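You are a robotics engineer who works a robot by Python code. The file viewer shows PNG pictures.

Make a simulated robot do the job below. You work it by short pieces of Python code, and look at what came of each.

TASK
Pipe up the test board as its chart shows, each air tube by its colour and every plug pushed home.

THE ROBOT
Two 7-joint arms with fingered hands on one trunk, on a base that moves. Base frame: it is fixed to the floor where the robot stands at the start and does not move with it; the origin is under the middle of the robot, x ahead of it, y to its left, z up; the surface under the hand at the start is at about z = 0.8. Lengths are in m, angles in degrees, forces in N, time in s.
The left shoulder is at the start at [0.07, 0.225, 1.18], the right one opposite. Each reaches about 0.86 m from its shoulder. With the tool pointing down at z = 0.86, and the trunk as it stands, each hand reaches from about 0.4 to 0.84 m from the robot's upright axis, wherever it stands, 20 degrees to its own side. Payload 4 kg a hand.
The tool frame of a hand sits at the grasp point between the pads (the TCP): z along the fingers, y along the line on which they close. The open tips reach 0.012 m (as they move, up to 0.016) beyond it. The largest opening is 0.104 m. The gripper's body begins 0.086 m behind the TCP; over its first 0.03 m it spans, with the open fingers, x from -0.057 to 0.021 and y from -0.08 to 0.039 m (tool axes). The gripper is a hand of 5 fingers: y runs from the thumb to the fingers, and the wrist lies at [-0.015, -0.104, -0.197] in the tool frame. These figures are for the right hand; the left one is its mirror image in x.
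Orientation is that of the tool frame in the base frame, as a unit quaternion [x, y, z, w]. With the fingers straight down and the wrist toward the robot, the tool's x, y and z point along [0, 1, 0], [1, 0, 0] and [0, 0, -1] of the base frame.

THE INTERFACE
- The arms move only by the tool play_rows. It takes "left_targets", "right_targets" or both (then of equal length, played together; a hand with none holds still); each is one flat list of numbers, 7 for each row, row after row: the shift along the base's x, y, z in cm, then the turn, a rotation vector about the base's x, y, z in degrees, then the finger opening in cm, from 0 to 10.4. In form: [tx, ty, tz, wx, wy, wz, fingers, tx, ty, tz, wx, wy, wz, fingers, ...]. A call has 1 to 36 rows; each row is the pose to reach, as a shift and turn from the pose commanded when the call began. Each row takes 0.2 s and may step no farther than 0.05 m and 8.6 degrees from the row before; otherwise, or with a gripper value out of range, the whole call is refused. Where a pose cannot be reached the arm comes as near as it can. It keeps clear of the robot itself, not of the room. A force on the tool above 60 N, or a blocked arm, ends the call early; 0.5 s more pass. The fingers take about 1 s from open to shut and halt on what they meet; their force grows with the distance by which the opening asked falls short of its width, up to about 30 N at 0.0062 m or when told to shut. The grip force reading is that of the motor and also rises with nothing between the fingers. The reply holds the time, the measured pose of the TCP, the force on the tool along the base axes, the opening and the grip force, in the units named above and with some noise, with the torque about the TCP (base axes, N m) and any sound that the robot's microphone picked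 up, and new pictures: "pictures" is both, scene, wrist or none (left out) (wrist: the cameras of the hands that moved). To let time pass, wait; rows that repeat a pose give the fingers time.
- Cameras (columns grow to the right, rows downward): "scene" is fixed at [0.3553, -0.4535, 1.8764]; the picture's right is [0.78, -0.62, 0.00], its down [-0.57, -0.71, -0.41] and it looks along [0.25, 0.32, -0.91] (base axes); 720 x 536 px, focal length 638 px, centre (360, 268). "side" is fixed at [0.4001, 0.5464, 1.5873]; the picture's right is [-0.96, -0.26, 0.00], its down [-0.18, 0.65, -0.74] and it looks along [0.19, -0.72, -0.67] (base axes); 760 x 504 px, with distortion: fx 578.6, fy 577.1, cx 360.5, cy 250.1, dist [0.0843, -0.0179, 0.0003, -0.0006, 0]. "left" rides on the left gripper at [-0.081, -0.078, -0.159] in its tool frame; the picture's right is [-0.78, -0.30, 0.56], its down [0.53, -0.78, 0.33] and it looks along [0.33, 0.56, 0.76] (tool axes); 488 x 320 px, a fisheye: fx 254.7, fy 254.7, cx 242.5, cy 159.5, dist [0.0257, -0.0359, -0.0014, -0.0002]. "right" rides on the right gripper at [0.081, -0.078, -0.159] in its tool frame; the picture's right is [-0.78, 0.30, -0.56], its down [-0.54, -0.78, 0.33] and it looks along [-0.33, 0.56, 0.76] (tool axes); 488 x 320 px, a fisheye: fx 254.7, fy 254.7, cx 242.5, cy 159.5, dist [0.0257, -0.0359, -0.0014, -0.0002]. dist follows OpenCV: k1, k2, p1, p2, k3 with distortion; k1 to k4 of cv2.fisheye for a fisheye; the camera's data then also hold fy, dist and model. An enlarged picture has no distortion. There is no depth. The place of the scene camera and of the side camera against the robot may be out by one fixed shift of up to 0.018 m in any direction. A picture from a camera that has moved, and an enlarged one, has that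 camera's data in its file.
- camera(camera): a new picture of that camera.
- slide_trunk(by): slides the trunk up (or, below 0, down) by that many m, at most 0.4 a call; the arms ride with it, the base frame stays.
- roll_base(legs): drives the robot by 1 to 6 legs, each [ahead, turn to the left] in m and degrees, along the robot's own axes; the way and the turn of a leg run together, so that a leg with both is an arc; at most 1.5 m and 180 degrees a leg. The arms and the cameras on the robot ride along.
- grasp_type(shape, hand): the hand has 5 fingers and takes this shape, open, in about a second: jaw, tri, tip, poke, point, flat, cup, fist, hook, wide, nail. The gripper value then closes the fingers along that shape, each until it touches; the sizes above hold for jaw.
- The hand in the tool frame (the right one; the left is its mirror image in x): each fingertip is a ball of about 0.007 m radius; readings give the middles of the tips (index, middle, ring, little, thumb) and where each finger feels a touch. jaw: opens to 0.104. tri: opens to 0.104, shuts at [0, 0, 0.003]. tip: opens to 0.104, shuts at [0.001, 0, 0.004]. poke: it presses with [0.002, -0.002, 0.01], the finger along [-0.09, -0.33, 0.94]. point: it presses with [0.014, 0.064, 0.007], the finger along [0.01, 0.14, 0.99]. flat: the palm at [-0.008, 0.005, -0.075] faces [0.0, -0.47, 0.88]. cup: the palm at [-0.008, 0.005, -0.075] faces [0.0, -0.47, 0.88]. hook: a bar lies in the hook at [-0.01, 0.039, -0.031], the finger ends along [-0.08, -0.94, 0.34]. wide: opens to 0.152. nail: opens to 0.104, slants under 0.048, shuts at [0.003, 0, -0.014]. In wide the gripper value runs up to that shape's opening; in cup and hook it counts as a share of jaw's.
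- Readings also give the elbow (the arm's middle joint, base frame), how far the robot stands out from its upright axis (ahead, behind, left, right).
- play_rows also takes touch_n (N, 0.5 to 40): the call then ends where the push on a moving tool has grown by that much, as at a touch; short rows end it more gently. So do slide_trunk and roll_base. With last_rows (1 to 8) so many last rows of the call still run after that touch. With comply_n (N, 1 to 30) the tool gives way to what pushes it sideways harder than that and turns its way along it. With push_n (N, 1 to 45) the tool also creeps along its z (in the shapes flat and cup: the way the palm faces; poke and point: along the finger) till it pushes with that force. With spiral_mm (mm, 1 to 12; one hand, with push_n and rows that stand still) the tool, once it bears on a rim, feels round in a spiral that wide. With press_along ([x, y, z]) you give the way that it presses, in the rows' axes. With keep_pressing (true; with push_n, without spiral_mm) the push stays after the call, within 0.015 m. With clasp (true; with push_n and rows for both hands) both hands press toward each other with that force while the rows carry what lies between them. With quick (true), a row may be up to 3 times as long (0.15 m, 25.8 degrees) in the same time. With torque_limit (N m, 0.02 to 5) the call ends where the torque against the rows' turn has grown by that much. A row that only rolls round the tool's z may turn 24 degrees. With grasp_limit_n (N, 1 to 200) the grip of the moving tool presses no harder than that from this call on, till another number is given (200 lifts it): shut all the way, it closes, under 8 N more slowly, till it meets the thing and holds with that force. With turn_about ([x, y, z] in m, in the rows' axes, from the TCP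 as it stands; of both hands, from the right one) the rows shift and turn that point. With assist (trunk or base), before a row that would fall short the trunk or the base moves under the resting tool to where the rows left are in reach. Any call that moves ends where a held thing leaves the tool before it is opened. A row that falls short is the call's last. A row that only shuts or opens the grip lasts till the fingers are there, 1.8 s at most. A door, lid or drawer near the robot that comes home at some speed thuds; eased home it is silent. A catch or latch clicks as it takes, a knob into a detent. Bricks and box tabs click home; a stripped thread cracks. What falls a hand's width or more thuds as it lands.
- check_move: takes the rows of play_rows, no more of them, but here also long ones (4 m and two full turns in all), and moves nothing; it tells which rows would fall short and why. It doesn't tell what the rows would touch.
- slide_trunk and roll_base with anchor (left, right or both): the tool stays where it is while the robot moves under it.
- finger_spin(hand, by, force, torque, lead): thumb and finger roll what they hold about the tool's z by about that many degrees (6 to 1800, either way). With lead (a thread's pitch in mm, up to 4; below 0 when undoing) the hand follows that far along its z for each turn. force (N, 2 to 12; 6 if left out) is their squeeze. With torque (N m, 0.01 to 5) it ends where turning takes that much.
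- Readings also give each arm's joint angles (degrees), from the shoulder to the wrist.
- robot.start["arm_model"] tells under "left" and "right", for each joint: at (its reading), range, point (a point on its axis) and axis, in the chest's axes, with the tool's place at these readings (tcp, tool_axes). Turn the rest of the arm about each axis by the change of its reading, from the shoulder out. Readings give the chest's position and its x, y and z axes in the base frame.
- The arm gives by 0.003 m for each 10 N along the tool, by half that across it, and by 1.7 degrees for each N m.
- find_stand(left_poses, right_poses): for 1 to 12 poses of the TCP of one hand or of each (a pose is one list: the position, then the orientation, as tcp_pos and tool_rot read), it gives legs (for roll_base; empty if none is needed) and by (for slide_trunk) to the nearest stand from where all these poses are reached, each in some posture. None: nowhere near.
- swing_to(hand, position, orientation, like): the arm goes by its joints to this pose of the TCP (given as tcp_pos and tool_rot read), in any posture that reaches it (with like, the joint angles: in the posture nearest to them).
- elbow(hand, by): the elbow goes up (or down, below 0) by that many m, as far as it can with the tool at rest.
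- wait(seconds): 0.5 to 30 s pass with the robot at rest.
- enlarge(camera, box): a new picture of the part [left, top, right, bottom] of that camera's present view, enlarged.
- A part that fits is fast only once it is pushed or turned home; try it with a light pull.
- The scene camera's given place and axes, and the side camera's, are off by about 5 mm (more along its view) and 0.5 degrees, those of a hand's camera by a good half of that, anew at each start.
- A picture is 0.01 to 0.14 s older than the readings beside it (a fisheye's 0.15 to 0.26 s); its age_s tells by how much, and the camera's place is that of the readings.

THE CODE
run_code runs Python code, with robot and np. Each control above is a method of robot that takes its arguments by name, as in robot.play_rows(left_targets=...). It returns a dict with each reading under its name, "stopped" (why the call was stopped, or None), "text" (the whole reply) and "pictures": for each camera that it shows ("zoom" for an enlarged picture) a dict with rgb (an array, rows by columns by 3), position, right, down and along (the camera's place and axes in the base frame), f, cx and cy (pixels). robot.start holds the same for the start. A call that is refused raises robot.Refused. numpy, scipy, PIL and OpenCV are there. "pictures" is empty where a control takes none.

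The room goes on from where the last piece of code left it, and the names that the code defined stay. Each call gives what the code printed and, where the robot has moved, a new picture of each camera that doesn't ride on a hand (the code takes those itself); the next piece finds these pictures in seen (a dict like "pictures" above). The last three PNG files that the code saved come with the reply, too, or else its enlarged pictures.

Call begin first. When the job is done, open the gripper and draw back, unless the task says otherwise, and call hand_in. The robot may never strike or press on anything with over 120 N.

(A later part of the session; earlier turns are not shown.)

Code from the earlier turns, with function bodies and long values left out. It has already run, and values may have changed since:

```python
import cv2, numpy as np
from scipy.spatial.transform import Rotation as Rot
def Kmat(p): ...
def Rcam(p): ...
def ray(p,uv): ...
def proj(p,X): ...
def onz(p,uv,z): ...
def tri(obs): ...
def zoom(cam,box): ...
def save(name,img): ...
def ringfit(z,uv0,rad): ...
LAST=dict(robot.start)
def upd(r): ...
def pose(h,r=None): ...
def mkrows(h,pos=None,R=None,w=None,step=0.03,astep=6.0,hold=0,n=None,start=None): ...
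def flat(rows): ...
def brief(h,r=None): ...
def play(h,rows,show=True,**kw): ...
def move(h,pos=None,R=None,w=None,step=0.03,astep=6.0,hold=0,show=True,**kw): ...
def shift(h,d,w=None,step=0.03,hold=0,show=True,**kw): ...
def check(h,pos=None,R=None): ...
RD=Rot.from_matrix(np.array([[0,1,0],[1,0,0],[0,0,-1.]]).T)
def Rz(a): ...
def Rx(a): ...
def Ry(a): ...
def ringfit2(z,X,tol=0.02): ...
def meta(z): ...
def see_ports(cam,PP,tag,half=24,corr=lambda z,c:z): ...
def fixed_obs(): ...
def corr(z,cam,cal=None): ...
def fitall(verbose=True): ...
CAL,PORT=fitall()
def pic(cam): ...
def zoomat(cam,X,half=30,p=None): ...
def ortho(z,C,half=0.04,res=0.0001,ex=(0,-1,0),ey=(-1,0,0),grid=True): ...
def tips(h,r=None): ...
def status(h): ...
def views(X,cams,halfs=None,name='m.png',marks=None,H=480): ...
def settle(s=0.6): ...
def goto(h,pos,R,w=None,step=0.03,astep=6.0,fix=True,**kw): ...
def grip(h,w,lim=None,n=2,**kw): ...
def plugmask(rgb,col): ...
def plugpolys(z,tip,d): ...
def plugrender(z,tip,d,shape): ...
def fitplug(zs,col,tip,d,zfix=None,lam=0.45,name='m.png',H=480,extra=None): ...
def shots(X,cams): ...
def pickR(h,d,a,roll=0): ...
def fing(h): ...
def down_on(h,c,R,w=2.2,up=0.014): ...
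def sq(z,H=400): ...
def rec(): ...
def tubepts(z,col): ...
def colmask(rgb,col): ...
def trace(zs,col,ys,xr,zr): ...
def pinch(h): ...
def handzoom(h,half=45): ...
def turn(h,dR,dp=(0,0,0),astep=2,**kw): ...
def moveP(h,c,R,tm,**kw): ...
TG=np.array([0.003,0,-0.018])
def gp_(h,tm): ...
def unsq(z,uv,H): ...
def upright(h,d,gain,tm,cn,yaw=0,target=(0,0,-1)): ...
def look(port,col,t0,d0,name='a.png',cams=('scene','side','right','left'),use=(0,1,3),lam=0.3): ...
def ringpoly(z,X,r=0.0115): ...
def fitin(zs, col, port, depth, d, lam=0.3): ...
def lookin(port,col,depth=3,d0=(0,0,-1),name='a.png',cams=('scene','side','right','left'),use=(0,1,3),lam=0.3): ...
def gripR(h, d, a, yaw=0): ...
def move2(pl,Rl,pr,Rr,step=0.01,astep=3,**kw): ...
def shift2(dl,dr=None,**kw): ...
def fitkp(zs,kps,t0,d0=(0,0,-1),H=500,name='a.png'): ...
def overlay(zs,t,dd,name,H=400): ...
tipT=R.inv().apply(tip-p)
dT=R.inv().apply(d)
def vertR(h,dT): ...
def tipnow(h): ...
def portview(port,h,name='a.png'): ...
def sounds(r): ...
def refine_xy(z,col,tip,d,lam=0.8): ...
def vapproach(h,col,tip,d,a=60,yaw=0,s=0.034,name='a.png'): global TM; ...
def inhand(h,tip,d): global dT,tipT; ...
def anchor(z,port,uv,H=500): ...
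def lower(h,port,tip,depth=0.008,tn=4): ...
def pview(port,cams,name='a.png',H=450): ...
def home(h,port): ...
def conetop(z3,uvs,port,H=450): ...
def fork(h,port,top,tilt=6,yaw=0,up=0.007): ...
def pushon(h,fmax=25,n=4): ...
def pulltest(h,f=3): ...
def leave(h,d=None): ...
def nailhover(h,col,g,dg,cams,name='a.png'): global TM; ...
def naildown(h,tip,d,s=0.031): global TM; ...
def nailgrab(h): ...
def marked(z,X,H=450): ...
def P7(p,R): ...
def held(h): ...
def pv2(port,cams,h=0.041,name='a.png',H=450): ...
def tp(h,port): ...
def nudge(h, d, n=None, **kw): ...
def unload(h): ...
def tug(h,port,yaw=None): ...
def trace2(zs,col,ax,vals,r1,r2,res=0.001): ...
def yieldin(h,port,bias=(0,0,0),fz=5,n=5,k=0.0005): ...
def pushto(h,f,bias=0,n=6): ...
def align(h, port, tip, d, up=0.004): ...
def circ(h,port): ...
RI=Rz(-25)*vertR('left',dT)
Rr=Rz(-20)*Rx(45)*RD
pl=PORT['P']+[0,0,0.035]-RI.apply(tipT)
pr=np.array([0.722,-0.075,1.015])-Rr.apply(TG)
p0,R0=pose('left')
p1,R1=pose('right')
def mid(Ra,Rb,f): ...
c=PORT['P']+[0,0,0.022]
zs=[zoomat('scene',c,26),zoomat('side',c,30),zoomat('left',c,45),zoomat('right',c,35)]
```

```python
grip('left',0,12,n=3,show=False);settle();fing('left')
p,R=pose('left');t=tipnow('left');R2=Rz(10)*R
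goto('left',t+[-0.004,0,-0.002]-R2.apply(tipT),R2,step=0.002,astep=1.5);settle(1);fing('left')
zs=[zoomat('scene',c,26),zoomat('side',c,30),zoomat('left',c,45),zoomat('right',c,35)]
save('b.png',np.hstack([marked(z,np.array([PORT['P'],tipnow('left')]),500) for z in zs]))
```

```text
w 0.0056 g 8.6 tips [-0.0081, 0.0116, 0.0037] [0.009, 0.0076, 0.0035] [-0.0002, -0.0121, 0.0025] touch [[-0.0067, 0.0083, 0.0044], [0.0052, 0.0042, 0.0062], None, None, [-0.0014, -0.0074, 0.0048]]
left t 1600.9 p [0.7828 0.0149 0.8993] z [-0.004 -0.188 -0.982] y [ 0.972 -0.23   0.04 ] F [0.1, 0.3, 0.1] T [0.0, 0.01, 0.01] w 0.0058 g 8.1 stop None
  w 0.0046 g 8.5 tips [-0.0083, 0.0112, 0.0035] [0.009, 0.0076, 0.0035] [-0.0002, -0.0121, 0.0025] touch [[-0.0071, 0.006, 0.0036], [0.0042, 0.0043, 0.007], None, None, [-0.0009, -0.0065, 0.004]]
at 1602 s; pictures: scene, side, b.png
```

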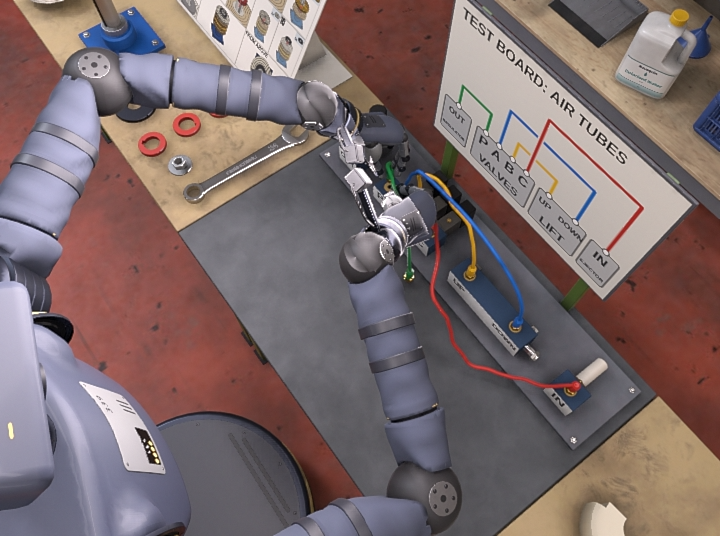

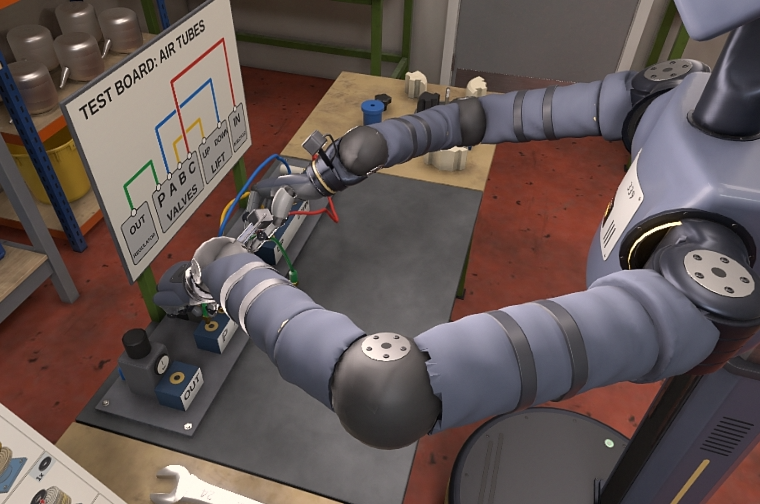

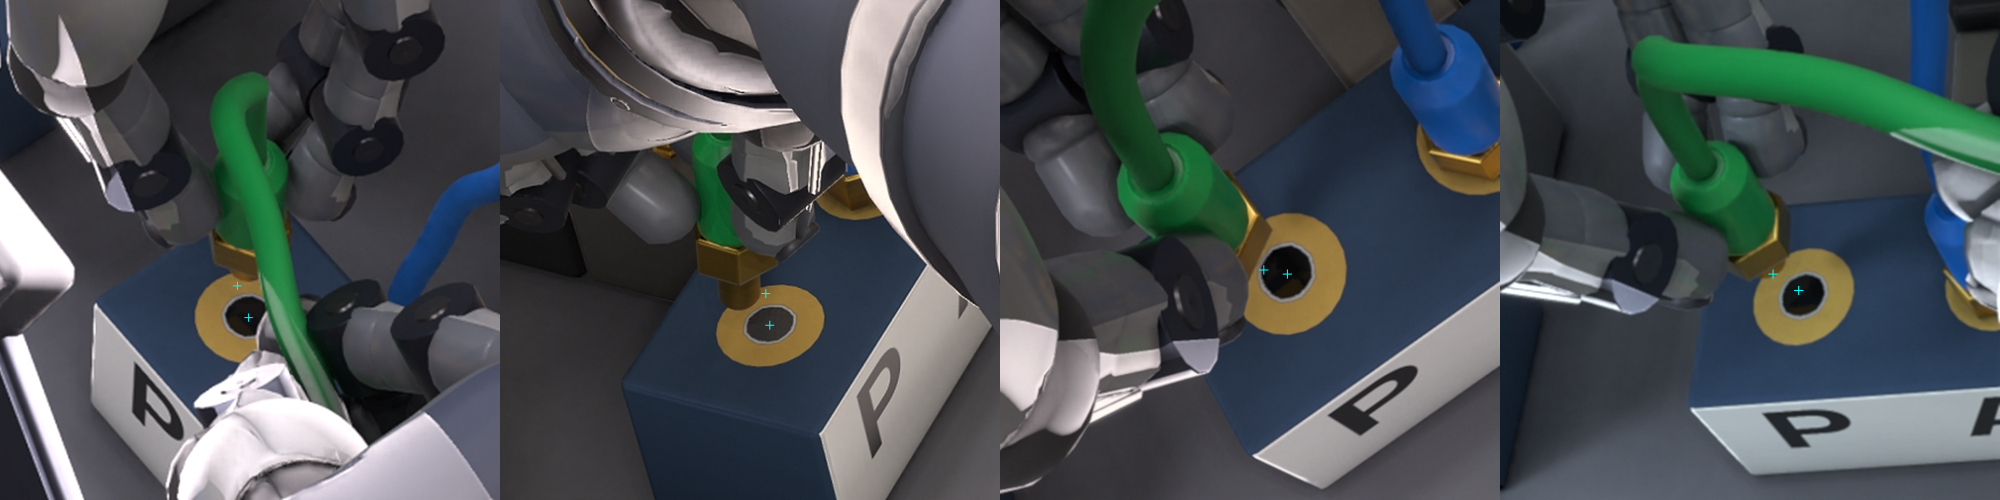

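```python
za=[anchor(z,'P',uv) for z,uv in zip(zs,[(247,316),(270,326),(285,272),(303,295)])]
tip,d=fitkp(za,[(0,0,(247,270)),(0,47,(254,160)),(1,0,(241,301)),(1,22,(229,236)),(2,47,(157,171)),(3,47,(206,166)),(3,22,(246,226))],tipnow('left'))
print((tip-PORT['P'])*1000)
```

```text
anchor mm [-0.1 -0.1]
  anchor mm [0.1 0.2]
  anchor mm [-0.3 -0.3]
  anchor mm [1.  1.1]
tip [0.7867 0.0125 0.8572] dir [ 0.078  0.063 -0.995] res [ 0.4  0.4 -0.1  0.1 -0.   1.3  0.6 -1.  -0.1  0.3 -0.  -0.1 -0.3 -0.9]
[2.9987 3.4801 8.7089]
at 1602 s; pictures: a.png
```

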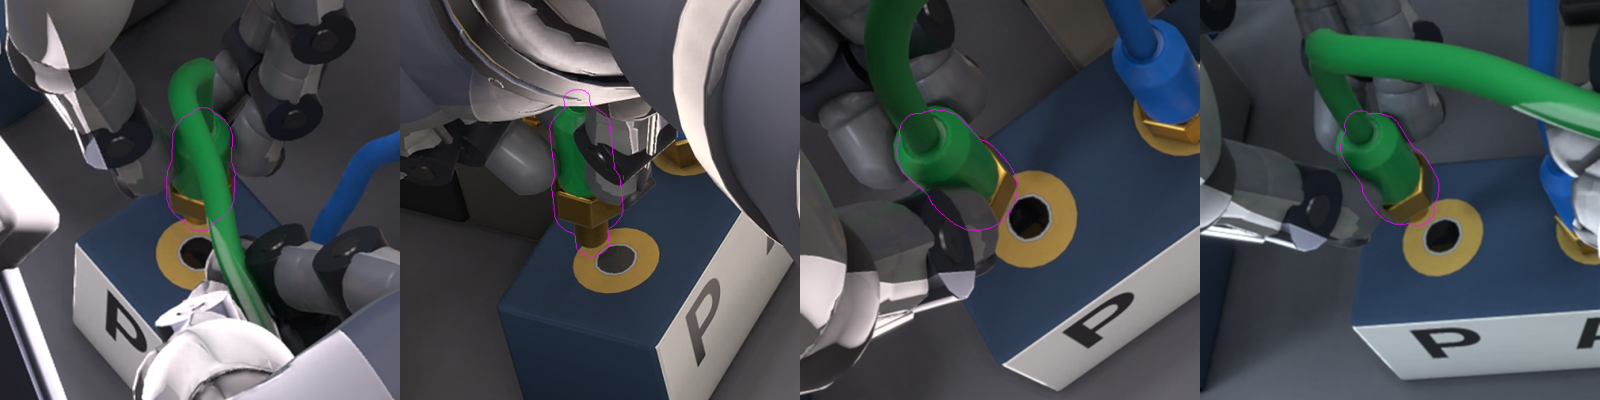

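```python
align('left','P',tip,d,up=0.005);settle(1);fing('left')
zs=[zoomat('scene',c,26),zoomat('side',c,30),zoomat('left',c,45),zoomat('right',c,35)]
save('b.png',np.hstack([marked(z,np.array([PORT['P'],tipnow('left')]),500) for z in zs]))
```

```text
in tool [0.0062 0.0027 0.0417] [0.261 0.021 0.965]
left t 1605.4 p [0.7828 0.0136 0.8963] z [-0.075 -0.25  -0.965] y [ 0.973 -0.229 -0.017] F [-1.5, 0.1, -0.3] T [0.0, -0.01, 0.01] w 0.0046 g 8.6 stop None
tip-port [-0.1 -0.6  5.9]
  w 0.0046 g 8.4 tips [-0.0083, 0.0112, 0.0035] [0.009, 0.0076, 0.0035] [-0.0002, -0.0121, 0.0025] touch [[-0.0069, 0.0071, 0.0042], [0.0046, 0.0045, 0.0058], None, None, [-0.0009, -0.0069, 0.0041]]
at 1607 s; pictures: scene, side, b.png
```

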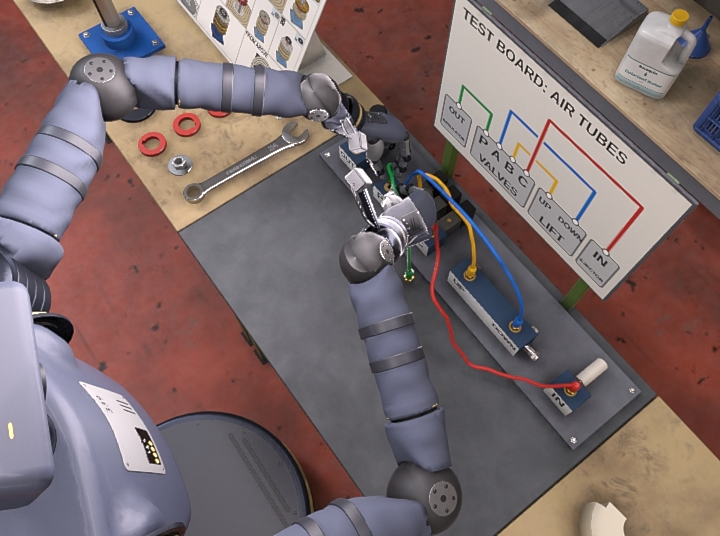

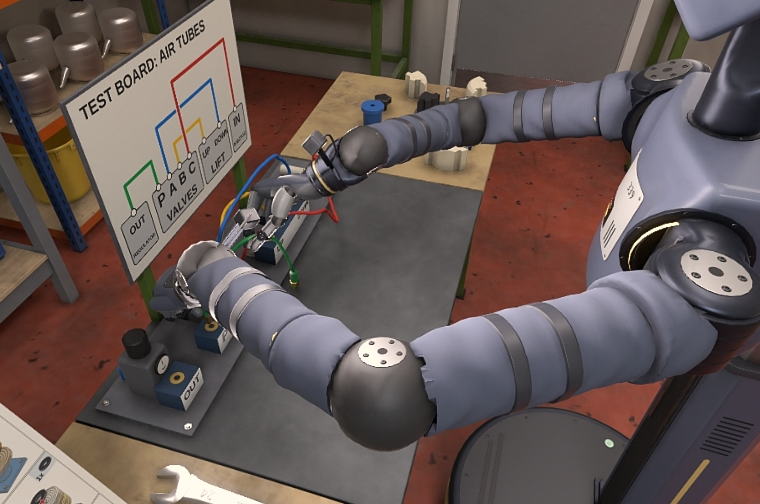

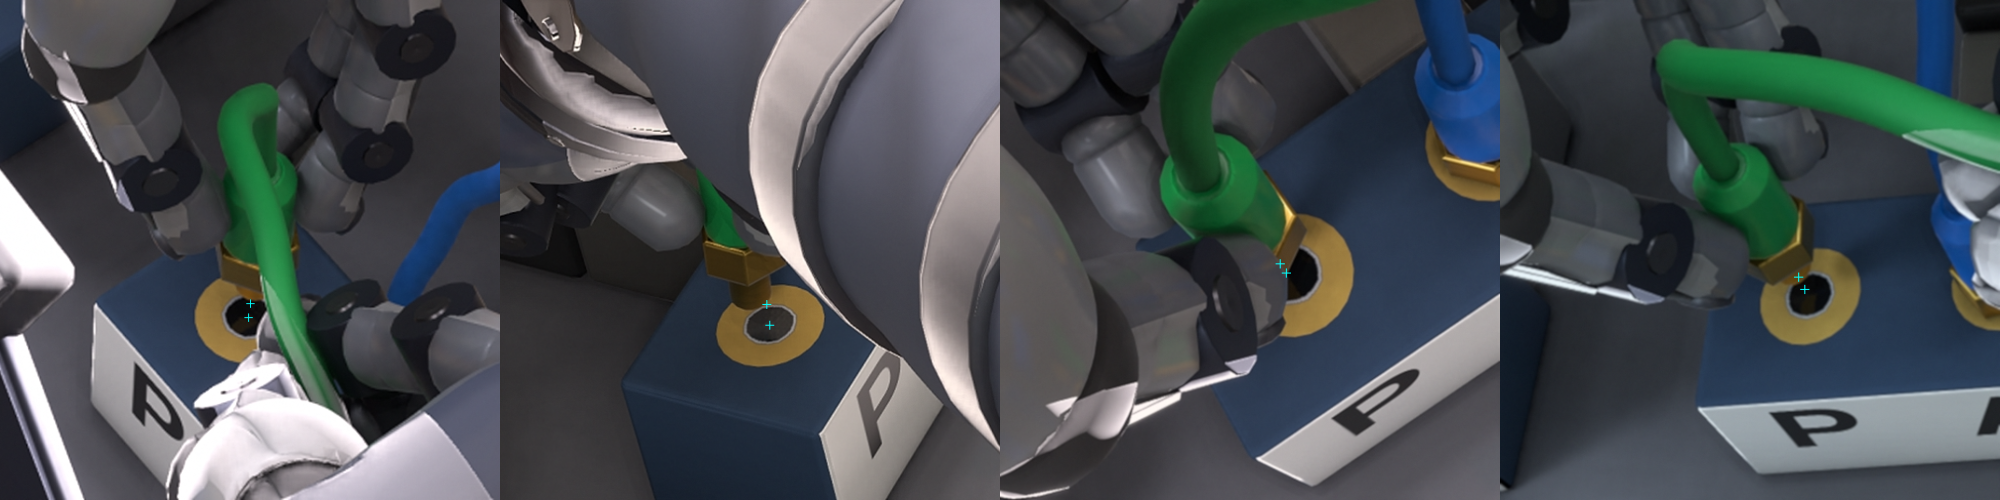

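```python
za=[anchor(z,'P',uv) for z,uv in zip(zs,[(247,316),(270,326),(291,275),(309,295)])]
tip,d=fitkp(za,[(0,0,(252,291)),(0,47,(262,179)),(1,0,(252,302)),(1,22,(238,241)),(2,47,(200,173)),(3,47,(224,168)),(3,22,(269,230))],tipnow('left'))
print((tip-PORT['P'])*1000)
```

```text
anchor mm [-0.1 -0.1]
  anchor mm [0.1 0.2]
  anchor mm [0.9 0.5]
  anchor mm [0.9 1.3]
tip [0.7861 0.0098 0.8537] dir [ 0.048  0.041 -0.998] res [ 0.6  0.3 -0.1 -1.   0.1  1.5  0.4 -1.4  0.   0.6  0.7  0.3 -0.3 -0.4]
[2.4259 0.7955 5.2379]
at 1607 s; pictures: a.png
```

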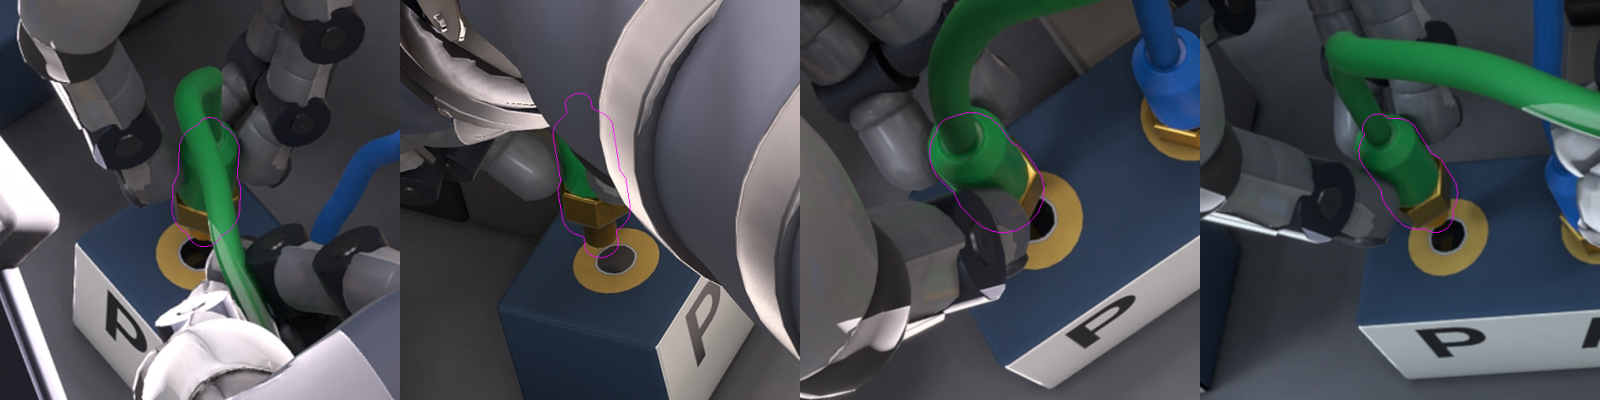

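```python
tip=PORT['P']+[0.0024,0.0014,0.006];inhand('left',tip,d)
lower('left','P',tip,depth=0.008,tn=4)
zs=[zoomat('scene',c,26),zoomat('side',c,30),zoomat('left',c,45),zoomat('right',c,35)]
save('b.png',np.hstack([marked(z,np.array([PORT['P']]),500) for z in zs]))
```

```text
in tool [0.0085 0.0047 0.0409] [0.309 0.054 0.95 ]
left t 1613.0 p [0.7821 0.0116 0.8838] z [-0.078 -0.249 -0.965] y [ 0.973 -0.229 -0.019] F [1.2, 0.2, 3.4] T [0.02, -0.05, 0.01] w 0.0057 g 12.1 stop None
  w 0.0056 g 12.2 tips [-0.0083, 0.0112, 0.0035] [0.009, 0.0076, 0.0035] [-0.0002, -0.0121, 0.0025] touch [[-0.0081, 0.007, 0.0041], [0.0053, 0.0052, 0.0083], None, None, [-0.0027, -0.0065, 0.0035]]
tip-port [ 1.7 -0.4 -6.7] [0.25, -0.01, 3.3] []
at 1614 s; pictures: scene, side, b.png
```

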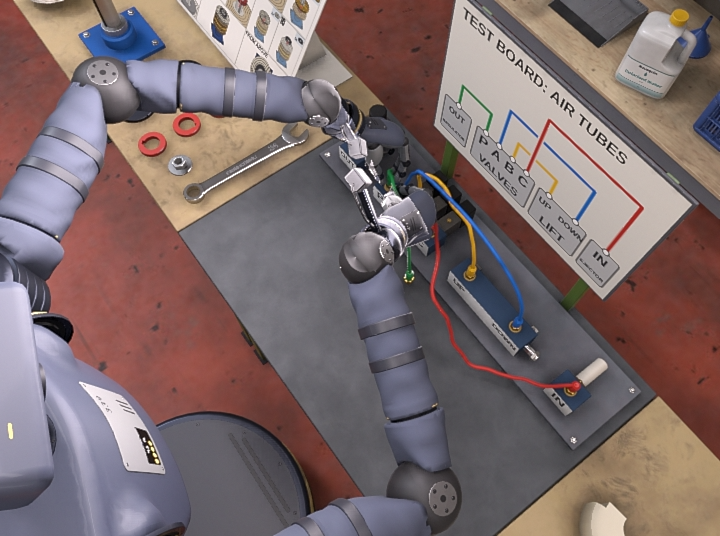

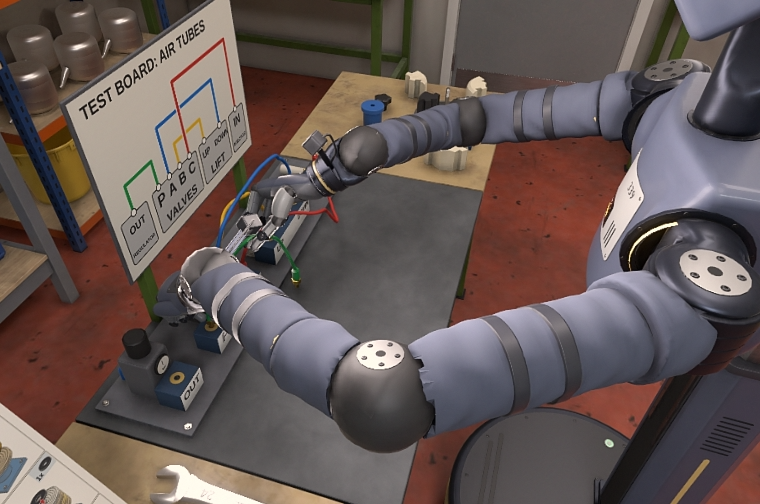

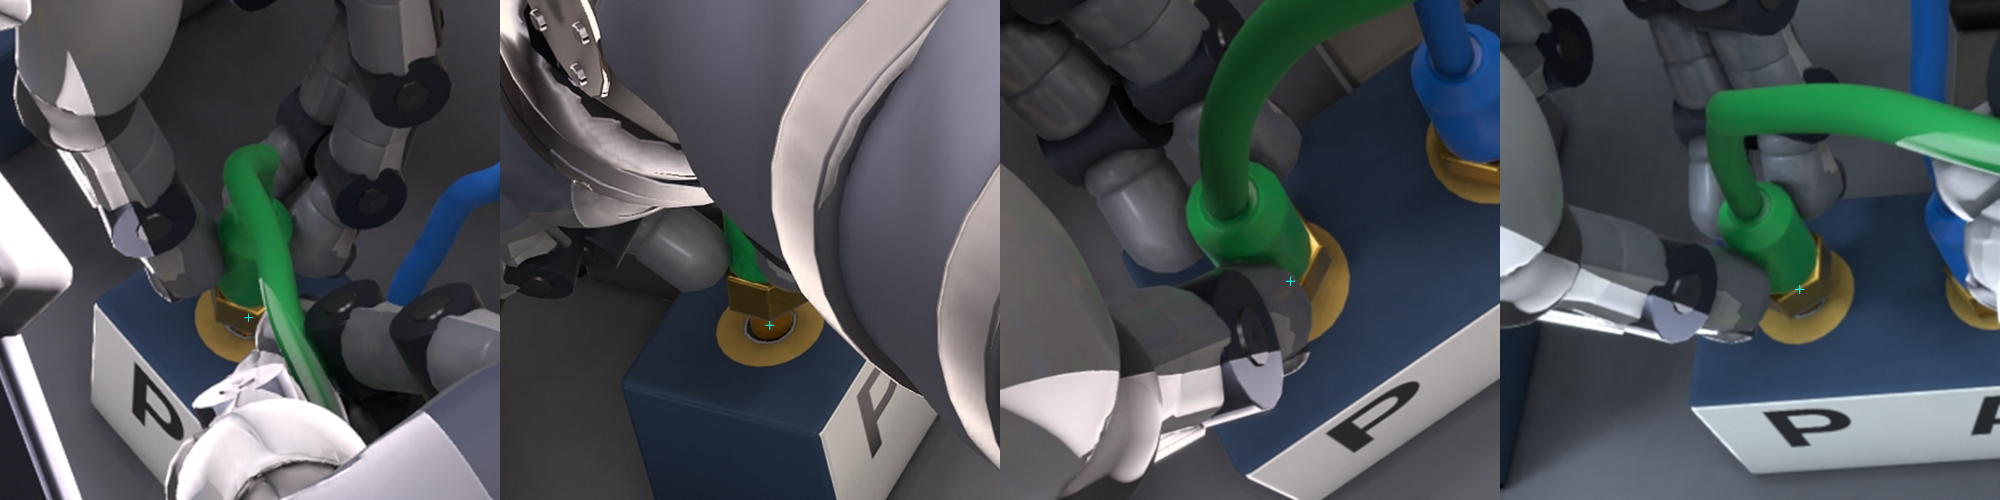

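```python
pushto('left',7.5);fing('left')
nudge('right',[0.003,0.006,-0.008],n=4)
z3=pv2('P',['scene','side','left','right'])
```

```text
[0.7806 0.0116 0.8819] [0.62, 0.57, 5.61] [] 
[0.781  0.0119 0.8821] [0.45, 0.75, 7.12] [] 
  w 0.0059 g 12.0 tips [-0.0083, 0.0112, 0.0035] [0.009, 0.0076, 0.0035] [-0.0012, -0.0118, 0.0028] touch [[-0.0081, 0.0068, 0.003], [0.0053, 0.0046, 0.0096], None, None, [-0.0022, -0.0074, 0.0034]]
[ 0.7274 -0.0584  0.9724] [0.19, -0.36, 0.01] []
at 1618 s; pictures: scene, side, a.png
```

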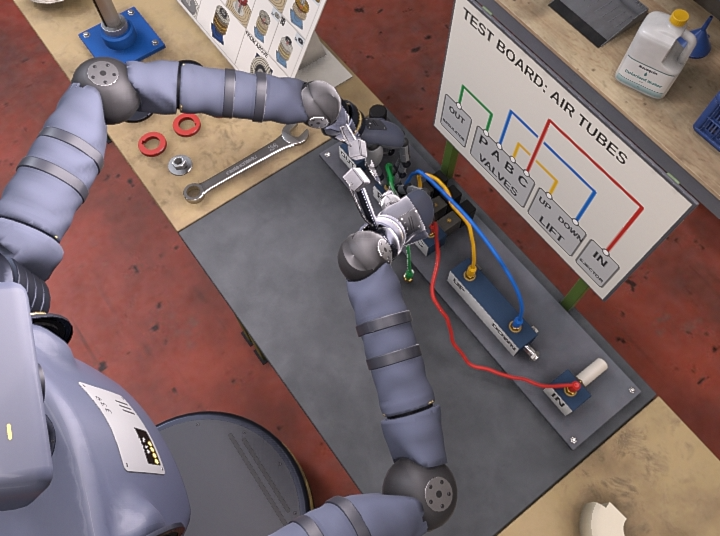

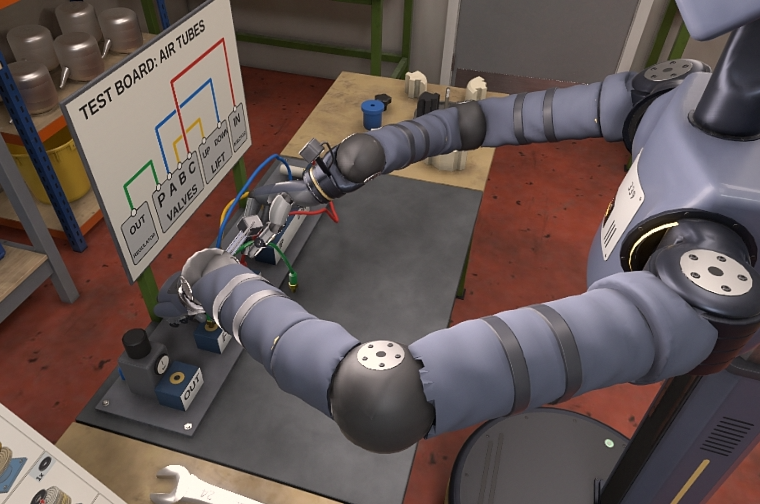

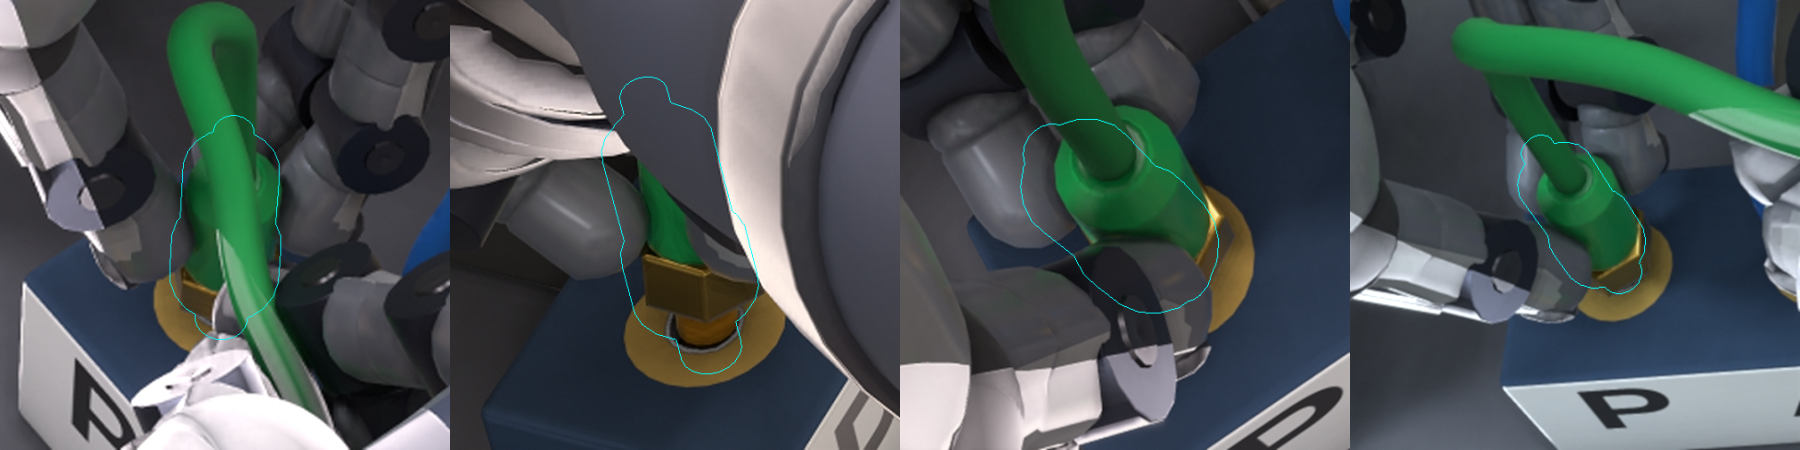

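```python
v=conetop(z3,[(0,(238,181)),(2,(210,160)),(3,(222,178))],'P')
nudge('left',[0.002,0.002,0],n=3);pushto('left',8.5);fing('left')
z3=pv2('P',['scene','side','left','right'])
```

```text
cone top mm [-2.4 -4.2 39.9] depth 6.8 lean [-0.06  -0.105  0.993] [0.4, 0.2, 0.5]
[0.7818 0.0144 0.8815] [-1.16, -0.18, 4.86] [] 
[0.7826 0.0137 0.8797] [-1.07, 0.32, 4.82] [] 
[0.783  0.0133 0.8801] [-1.19, 0.44, 8.0] [] 
  w 0.0061 g 11.6 tips [-0.0083, 0.0112, 0.0035] [0.0084, 0.0082, 0.0043] [0.0, -0.0112, 0.0042] touch [[-0.0083, 0.0069, 0.0027], [0.0049, 0.0045, 0.0071], None, None, [-0.0016, -0.0076, 0.0029]]
at 1622 s; pictures: scene, side, a.png
```

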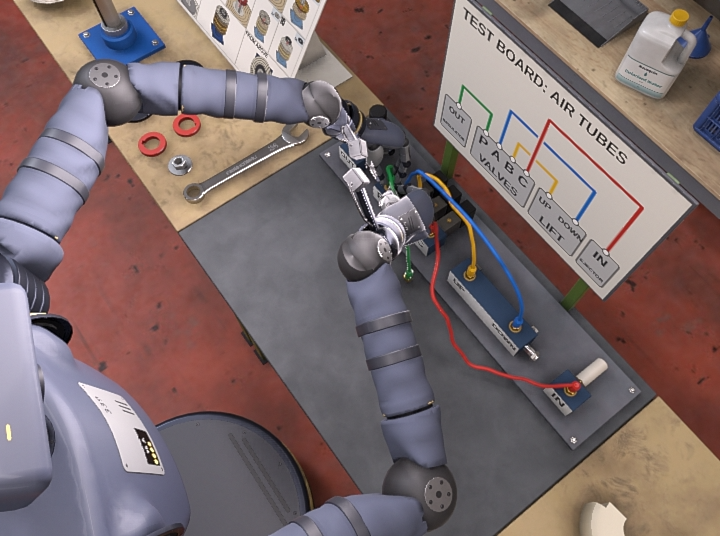

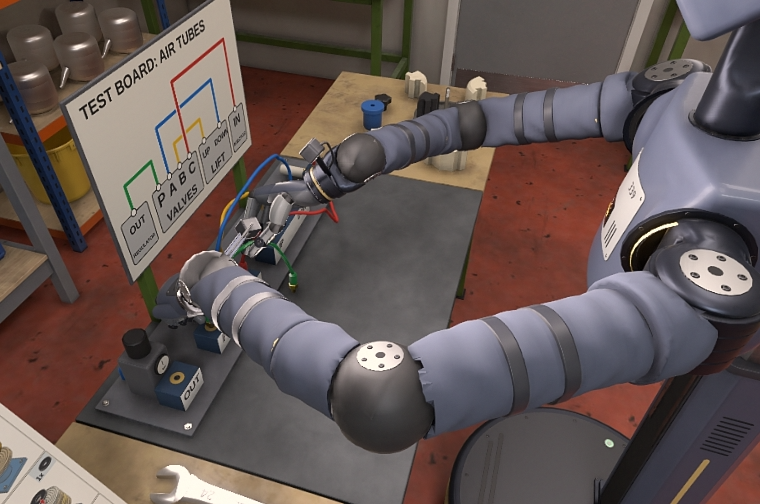

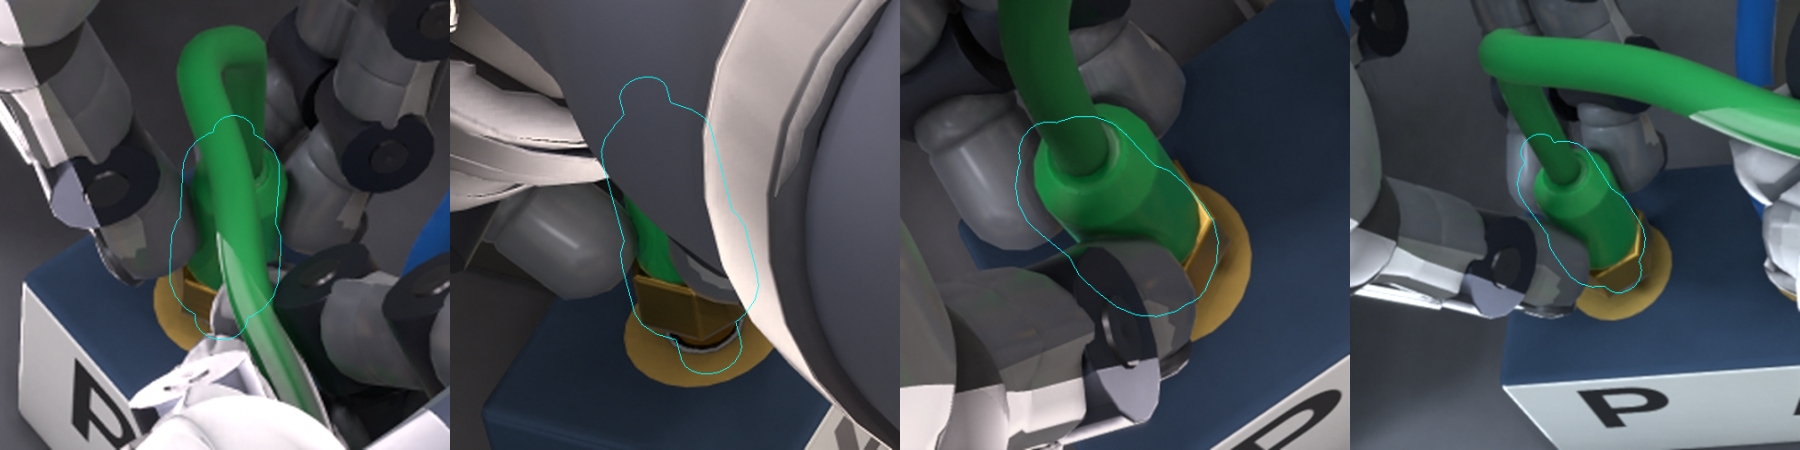

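```python
v=conetop(z3,[(0,(243,180)),(2,(187,153)),(3,(217,173))],'P')
s=pushto('left',13,n=3);fing('left');tp('left','P')
z3=pv2('P',['scene','side','left','right'],h=0.034)
```

```text
cone top mm [ 0.6 -2.4 36.3] depth 10.6 lean [ 0.016 -0.065  0.998] [0.4, 0.9, 0.5]
[0.7825 0.0123 0.8781] [-0.83, 1.57, 11.49] [] 
[0.7825 0.0126 0.8777] [-0.98, 0.85, 12.2] [] 
  w 0.0062 g 11.6 tips [-0.0083, 0.0112, 0.0035] [0.0084, 0.0082, 0.0043] [-0.0005, -0.0107, 0.0029] touch [[-0.0084, 0.0076, 0.0032], [0.0039, 0.0043, 0.0081], None, None, [-0.0023, -0.0071, 0.0032]]
tips-port [[7.6, -7.7, 27.8], [8.3, 8.5, 22.8], [-11.9, 4.9, 26.7]]
at 1625 s; pictures: scene, side, a.png
```

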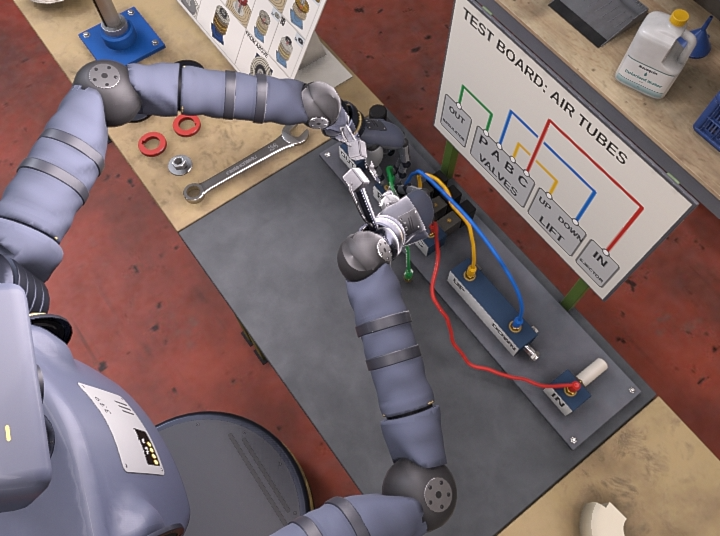

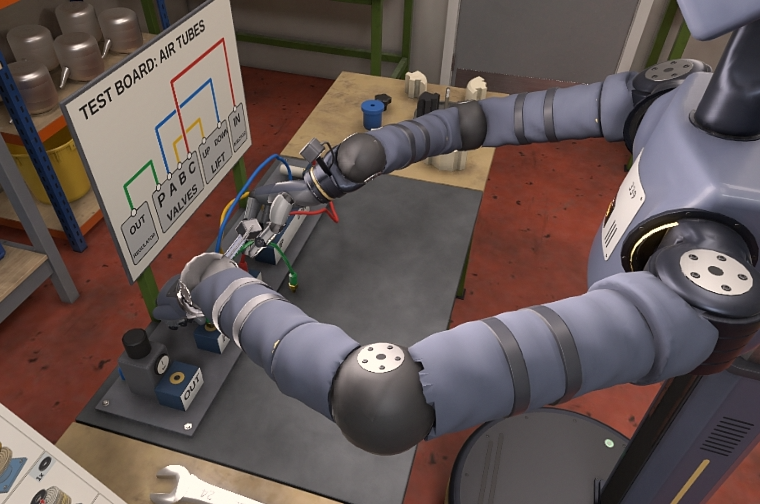

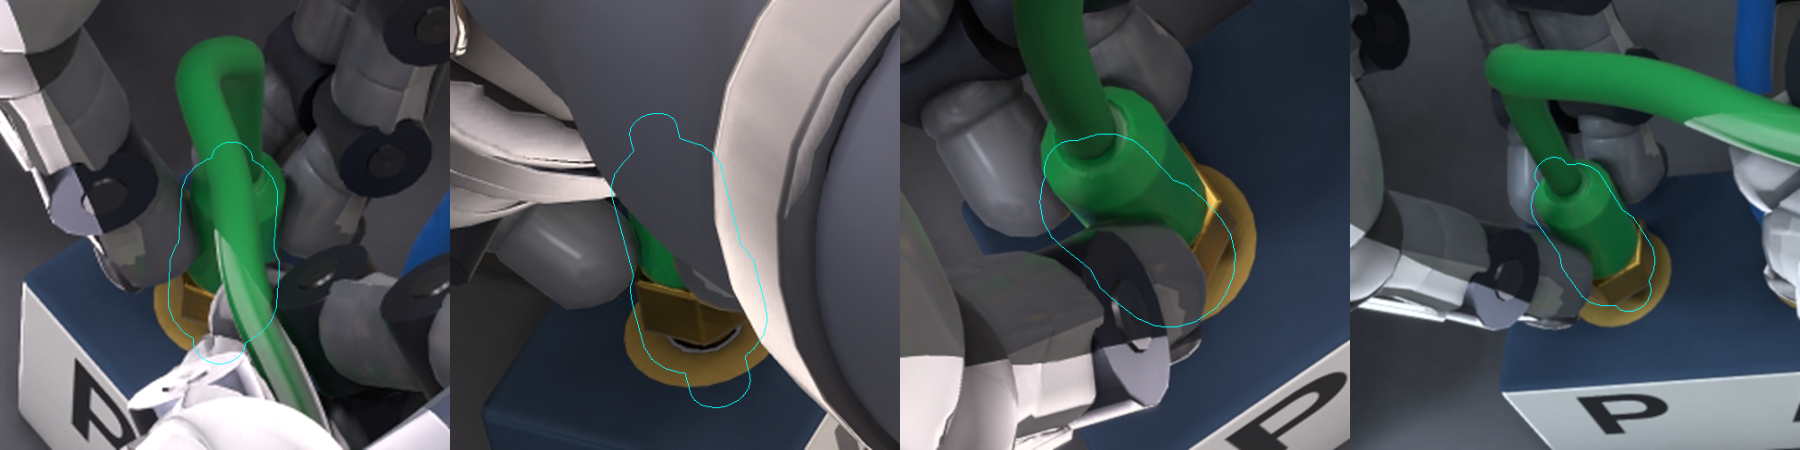

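```python
nudge('left',[0,0.0015,0],n=2)
s=pushto('left',20,n=4);fing('left');tp('left','P');print(s)
z3=pv2('P',['scene','side','left','right'],h=0.034)
```

```text
[0.7843 0.0135 0.877 ] [-0.28, 0.6, 12.62] [] 
[0.7831 0.0145 0.8722] [0.3, 0.88, 12.56] [] 
[0.7834 0.0145 0.8698] [-0.89, 1.99, 12.31] [] 
[0.7827 0.015  0.8648] [-0.91, 2.27, 12.47] [] 
[0.7825 0.0141 0.8614] [-3.06, 2.84, 15.15] [] 
  w 0.0057 g 12.4 tips [-0.009, 0.0126, 0.0051] [0.0096, 0.001, 0.0009] [0.0006, -0.0103, 0.002] touch [[-0.0066, 0.0096, 0.0032], [0.0079, -0.0007, 0.0046], None, None, [0.0019, -0.006, 0.0046]]
tips-port [[8.8, -7.5, 10.2], [1.8, 13.7, 9.5], [-11.2, 7.5, 11.0]]
None
at 1633 s; pictures: scene, side, a.png
```

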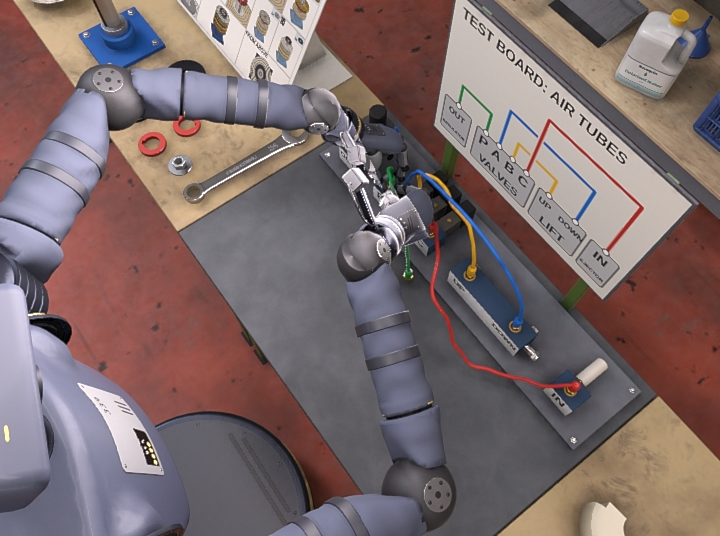

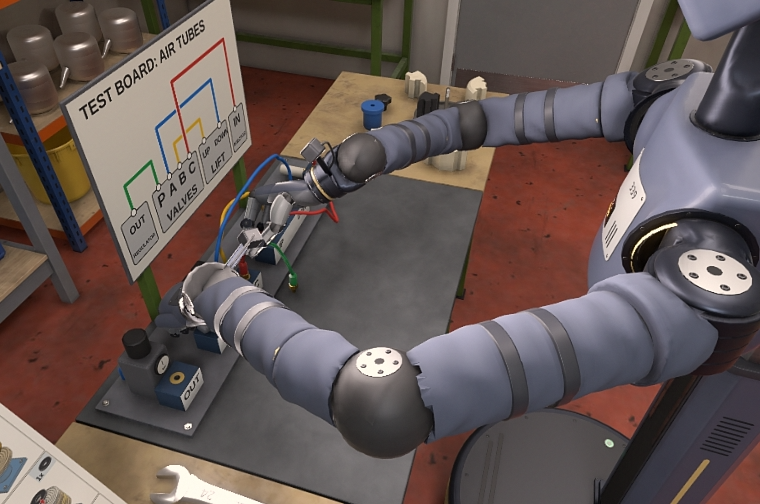

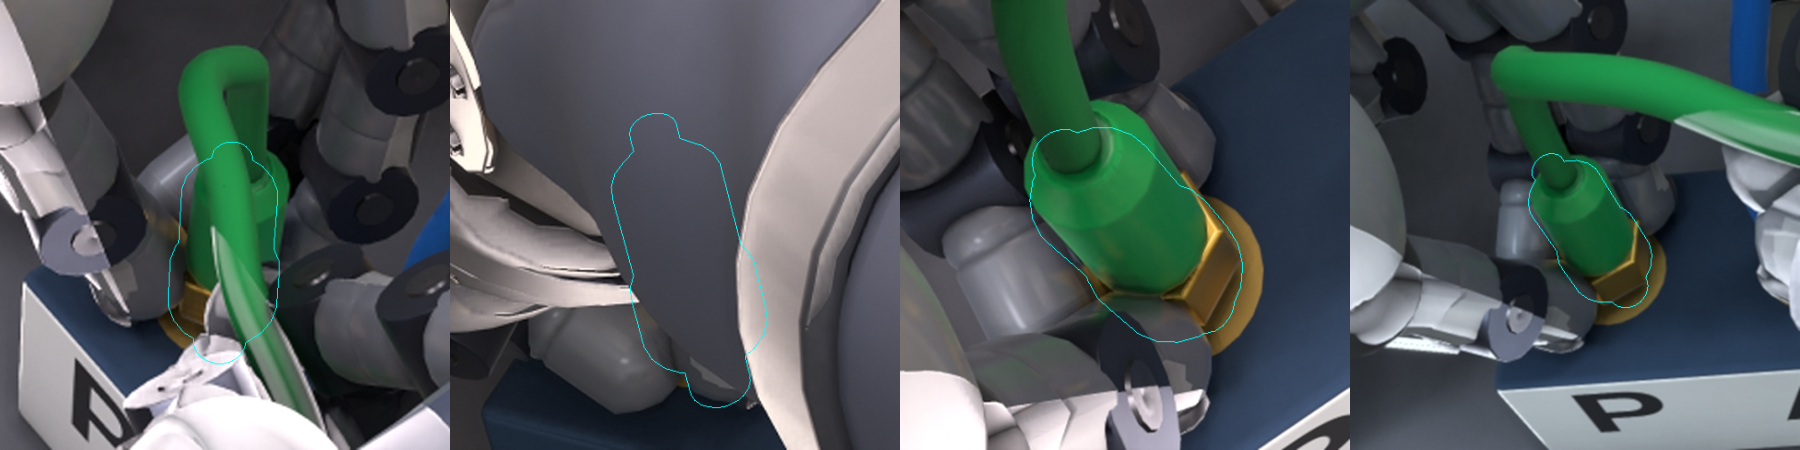

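```python
unload('left')
grip('left',2.0,200,n=3,show=False);settle()
p,R=pose('left');R2=Rz(-8)*Rx(-8)*RD
goto('left',PORT['P']+[0,0,0.026]-R2.apply([0,-0.0005,0.0035]),R2,step=0.003,astep=1.5);tp('left','P')
z3=pv2('P',['scene','side','left','right'],h=0.036)
```

```text
[0.7819 0.0153 0.8621] [-1.54, 0.69, 3.76] [] 
[0.7815 0.0152 0.8626] [-0.06, 1.65, 1.16] [] 
left t 1641.9 p [0.7849 0.0088 0.8782] z [-0.025 -0.133 -0.991] y [ 0.99  -0.139 -0.006] F [0.7, -0.9, 0.9] T [0.03, -0.01, 0.03] w 0.019 g 0.0 stop None
tips-port [[16.9, -12.2, 26.6], [18.7, 5.4, 25.0], [-16.3, 1.3, 26.6]]
at 1642 s; pictures: scene, side, a.png
```

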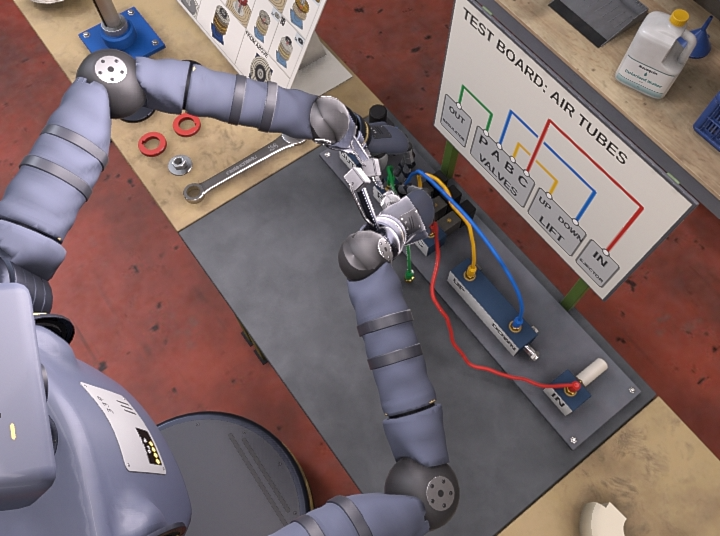

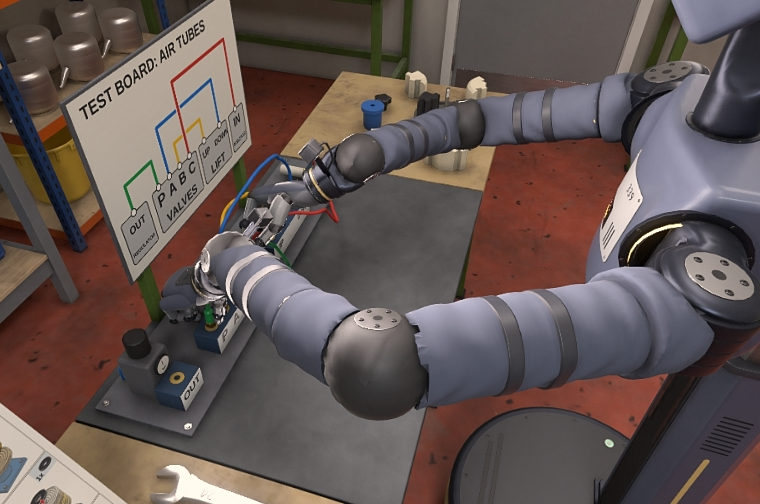

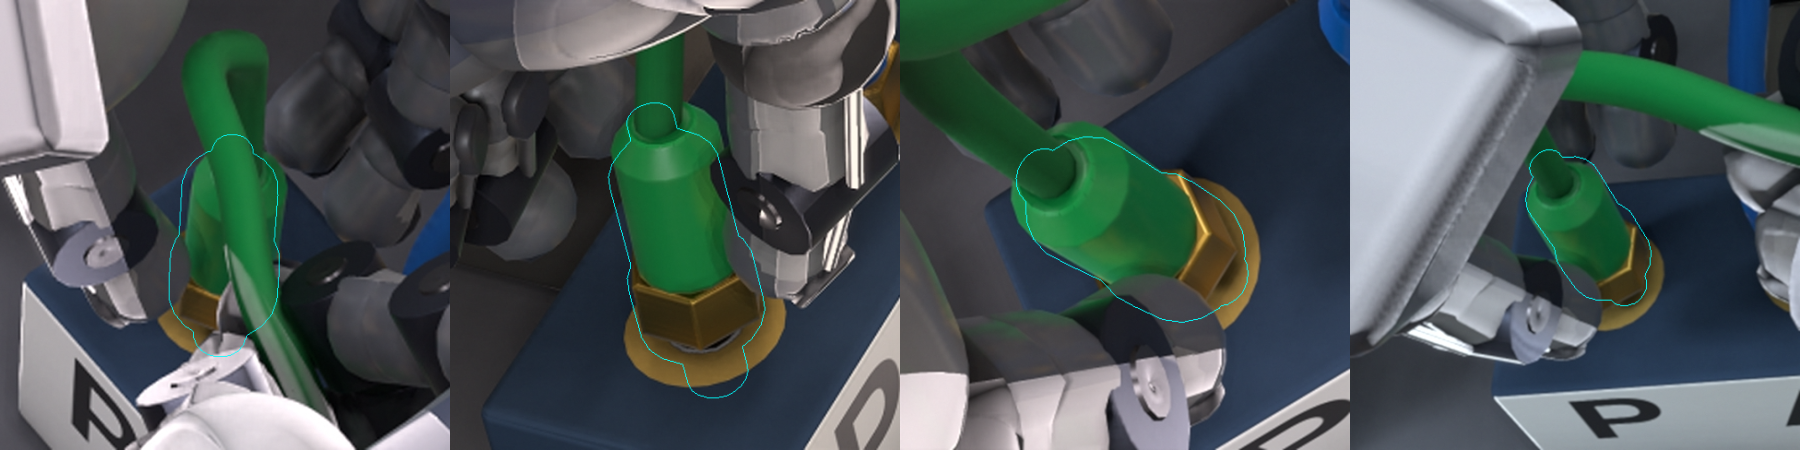

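```python
v=conetop(z3,[(0,(240,178)),(1,(210,123)),(2,(152,172)),(3,(207,180))],'P')
nudge('left',[-0.001,-0.001,0],n=2)
grip('left',0,24,n=3,show=False);settle();fing('left');print(LAST['left_mean force'])
s=pushto('left',21,n=4);fing('left');tp('left','P');print(s)
z3=pv2('P',['scene','side','left','right'],h=0.034)
```

```text
cone top mm [-0.4 -1.6 38.2] depth 8.7 lean [-0.01  -0.041  0.999] [1.3, 0.4, 1.5, 1.3]
[0.7841 0.0086 0.8773] [0.02, -0.29, 0.17] [] 
  w 0.0044 g 23.9 tips [-0.0094, 0.005, 0.0034] [0.0067, 0.0122, 0.0041] [0.0008, -0.0105, 0.0019] touch [[-0.0063, 0.0054, 0.0069], [0.0041, 0.0087, 0.0081], None, None, [0.0001, -0.0064, 0.0024]]
[-1.66, 1.55, 0.64]
[0.7827 0.0098 0.8774] [-3.72, 2.39, 4.77] [] 
[0.7825 0.008  0.8782] [-3.62, 0.3, 9.42] [] 
[0.7837 0.0063 0.8756] [-4.59, 0.47, 12.99] [] 
[0.7829 0.0066 0.8759] [-5.93, 0.4, 18.25] [] 
  w 0.0058 g 23.9 tips [-0.0071, 0.0021, 0.0019] [0.0085, 0.0123, 0.004] [0.001, -0.0116, 0.0017] touch [[-0.0053, 0.0029, 0.0033], [0.006, 0.0087, 0.0067], None, None, [0.0004, -0.0068, 0.0028]]
tips-port [[0.3, -9.9, 26.5], [12.5, 3.6, 22.4], [-12.2, -0.1, 25.5]]
None
at 1652 s; pictures: scene, side, a.png
```

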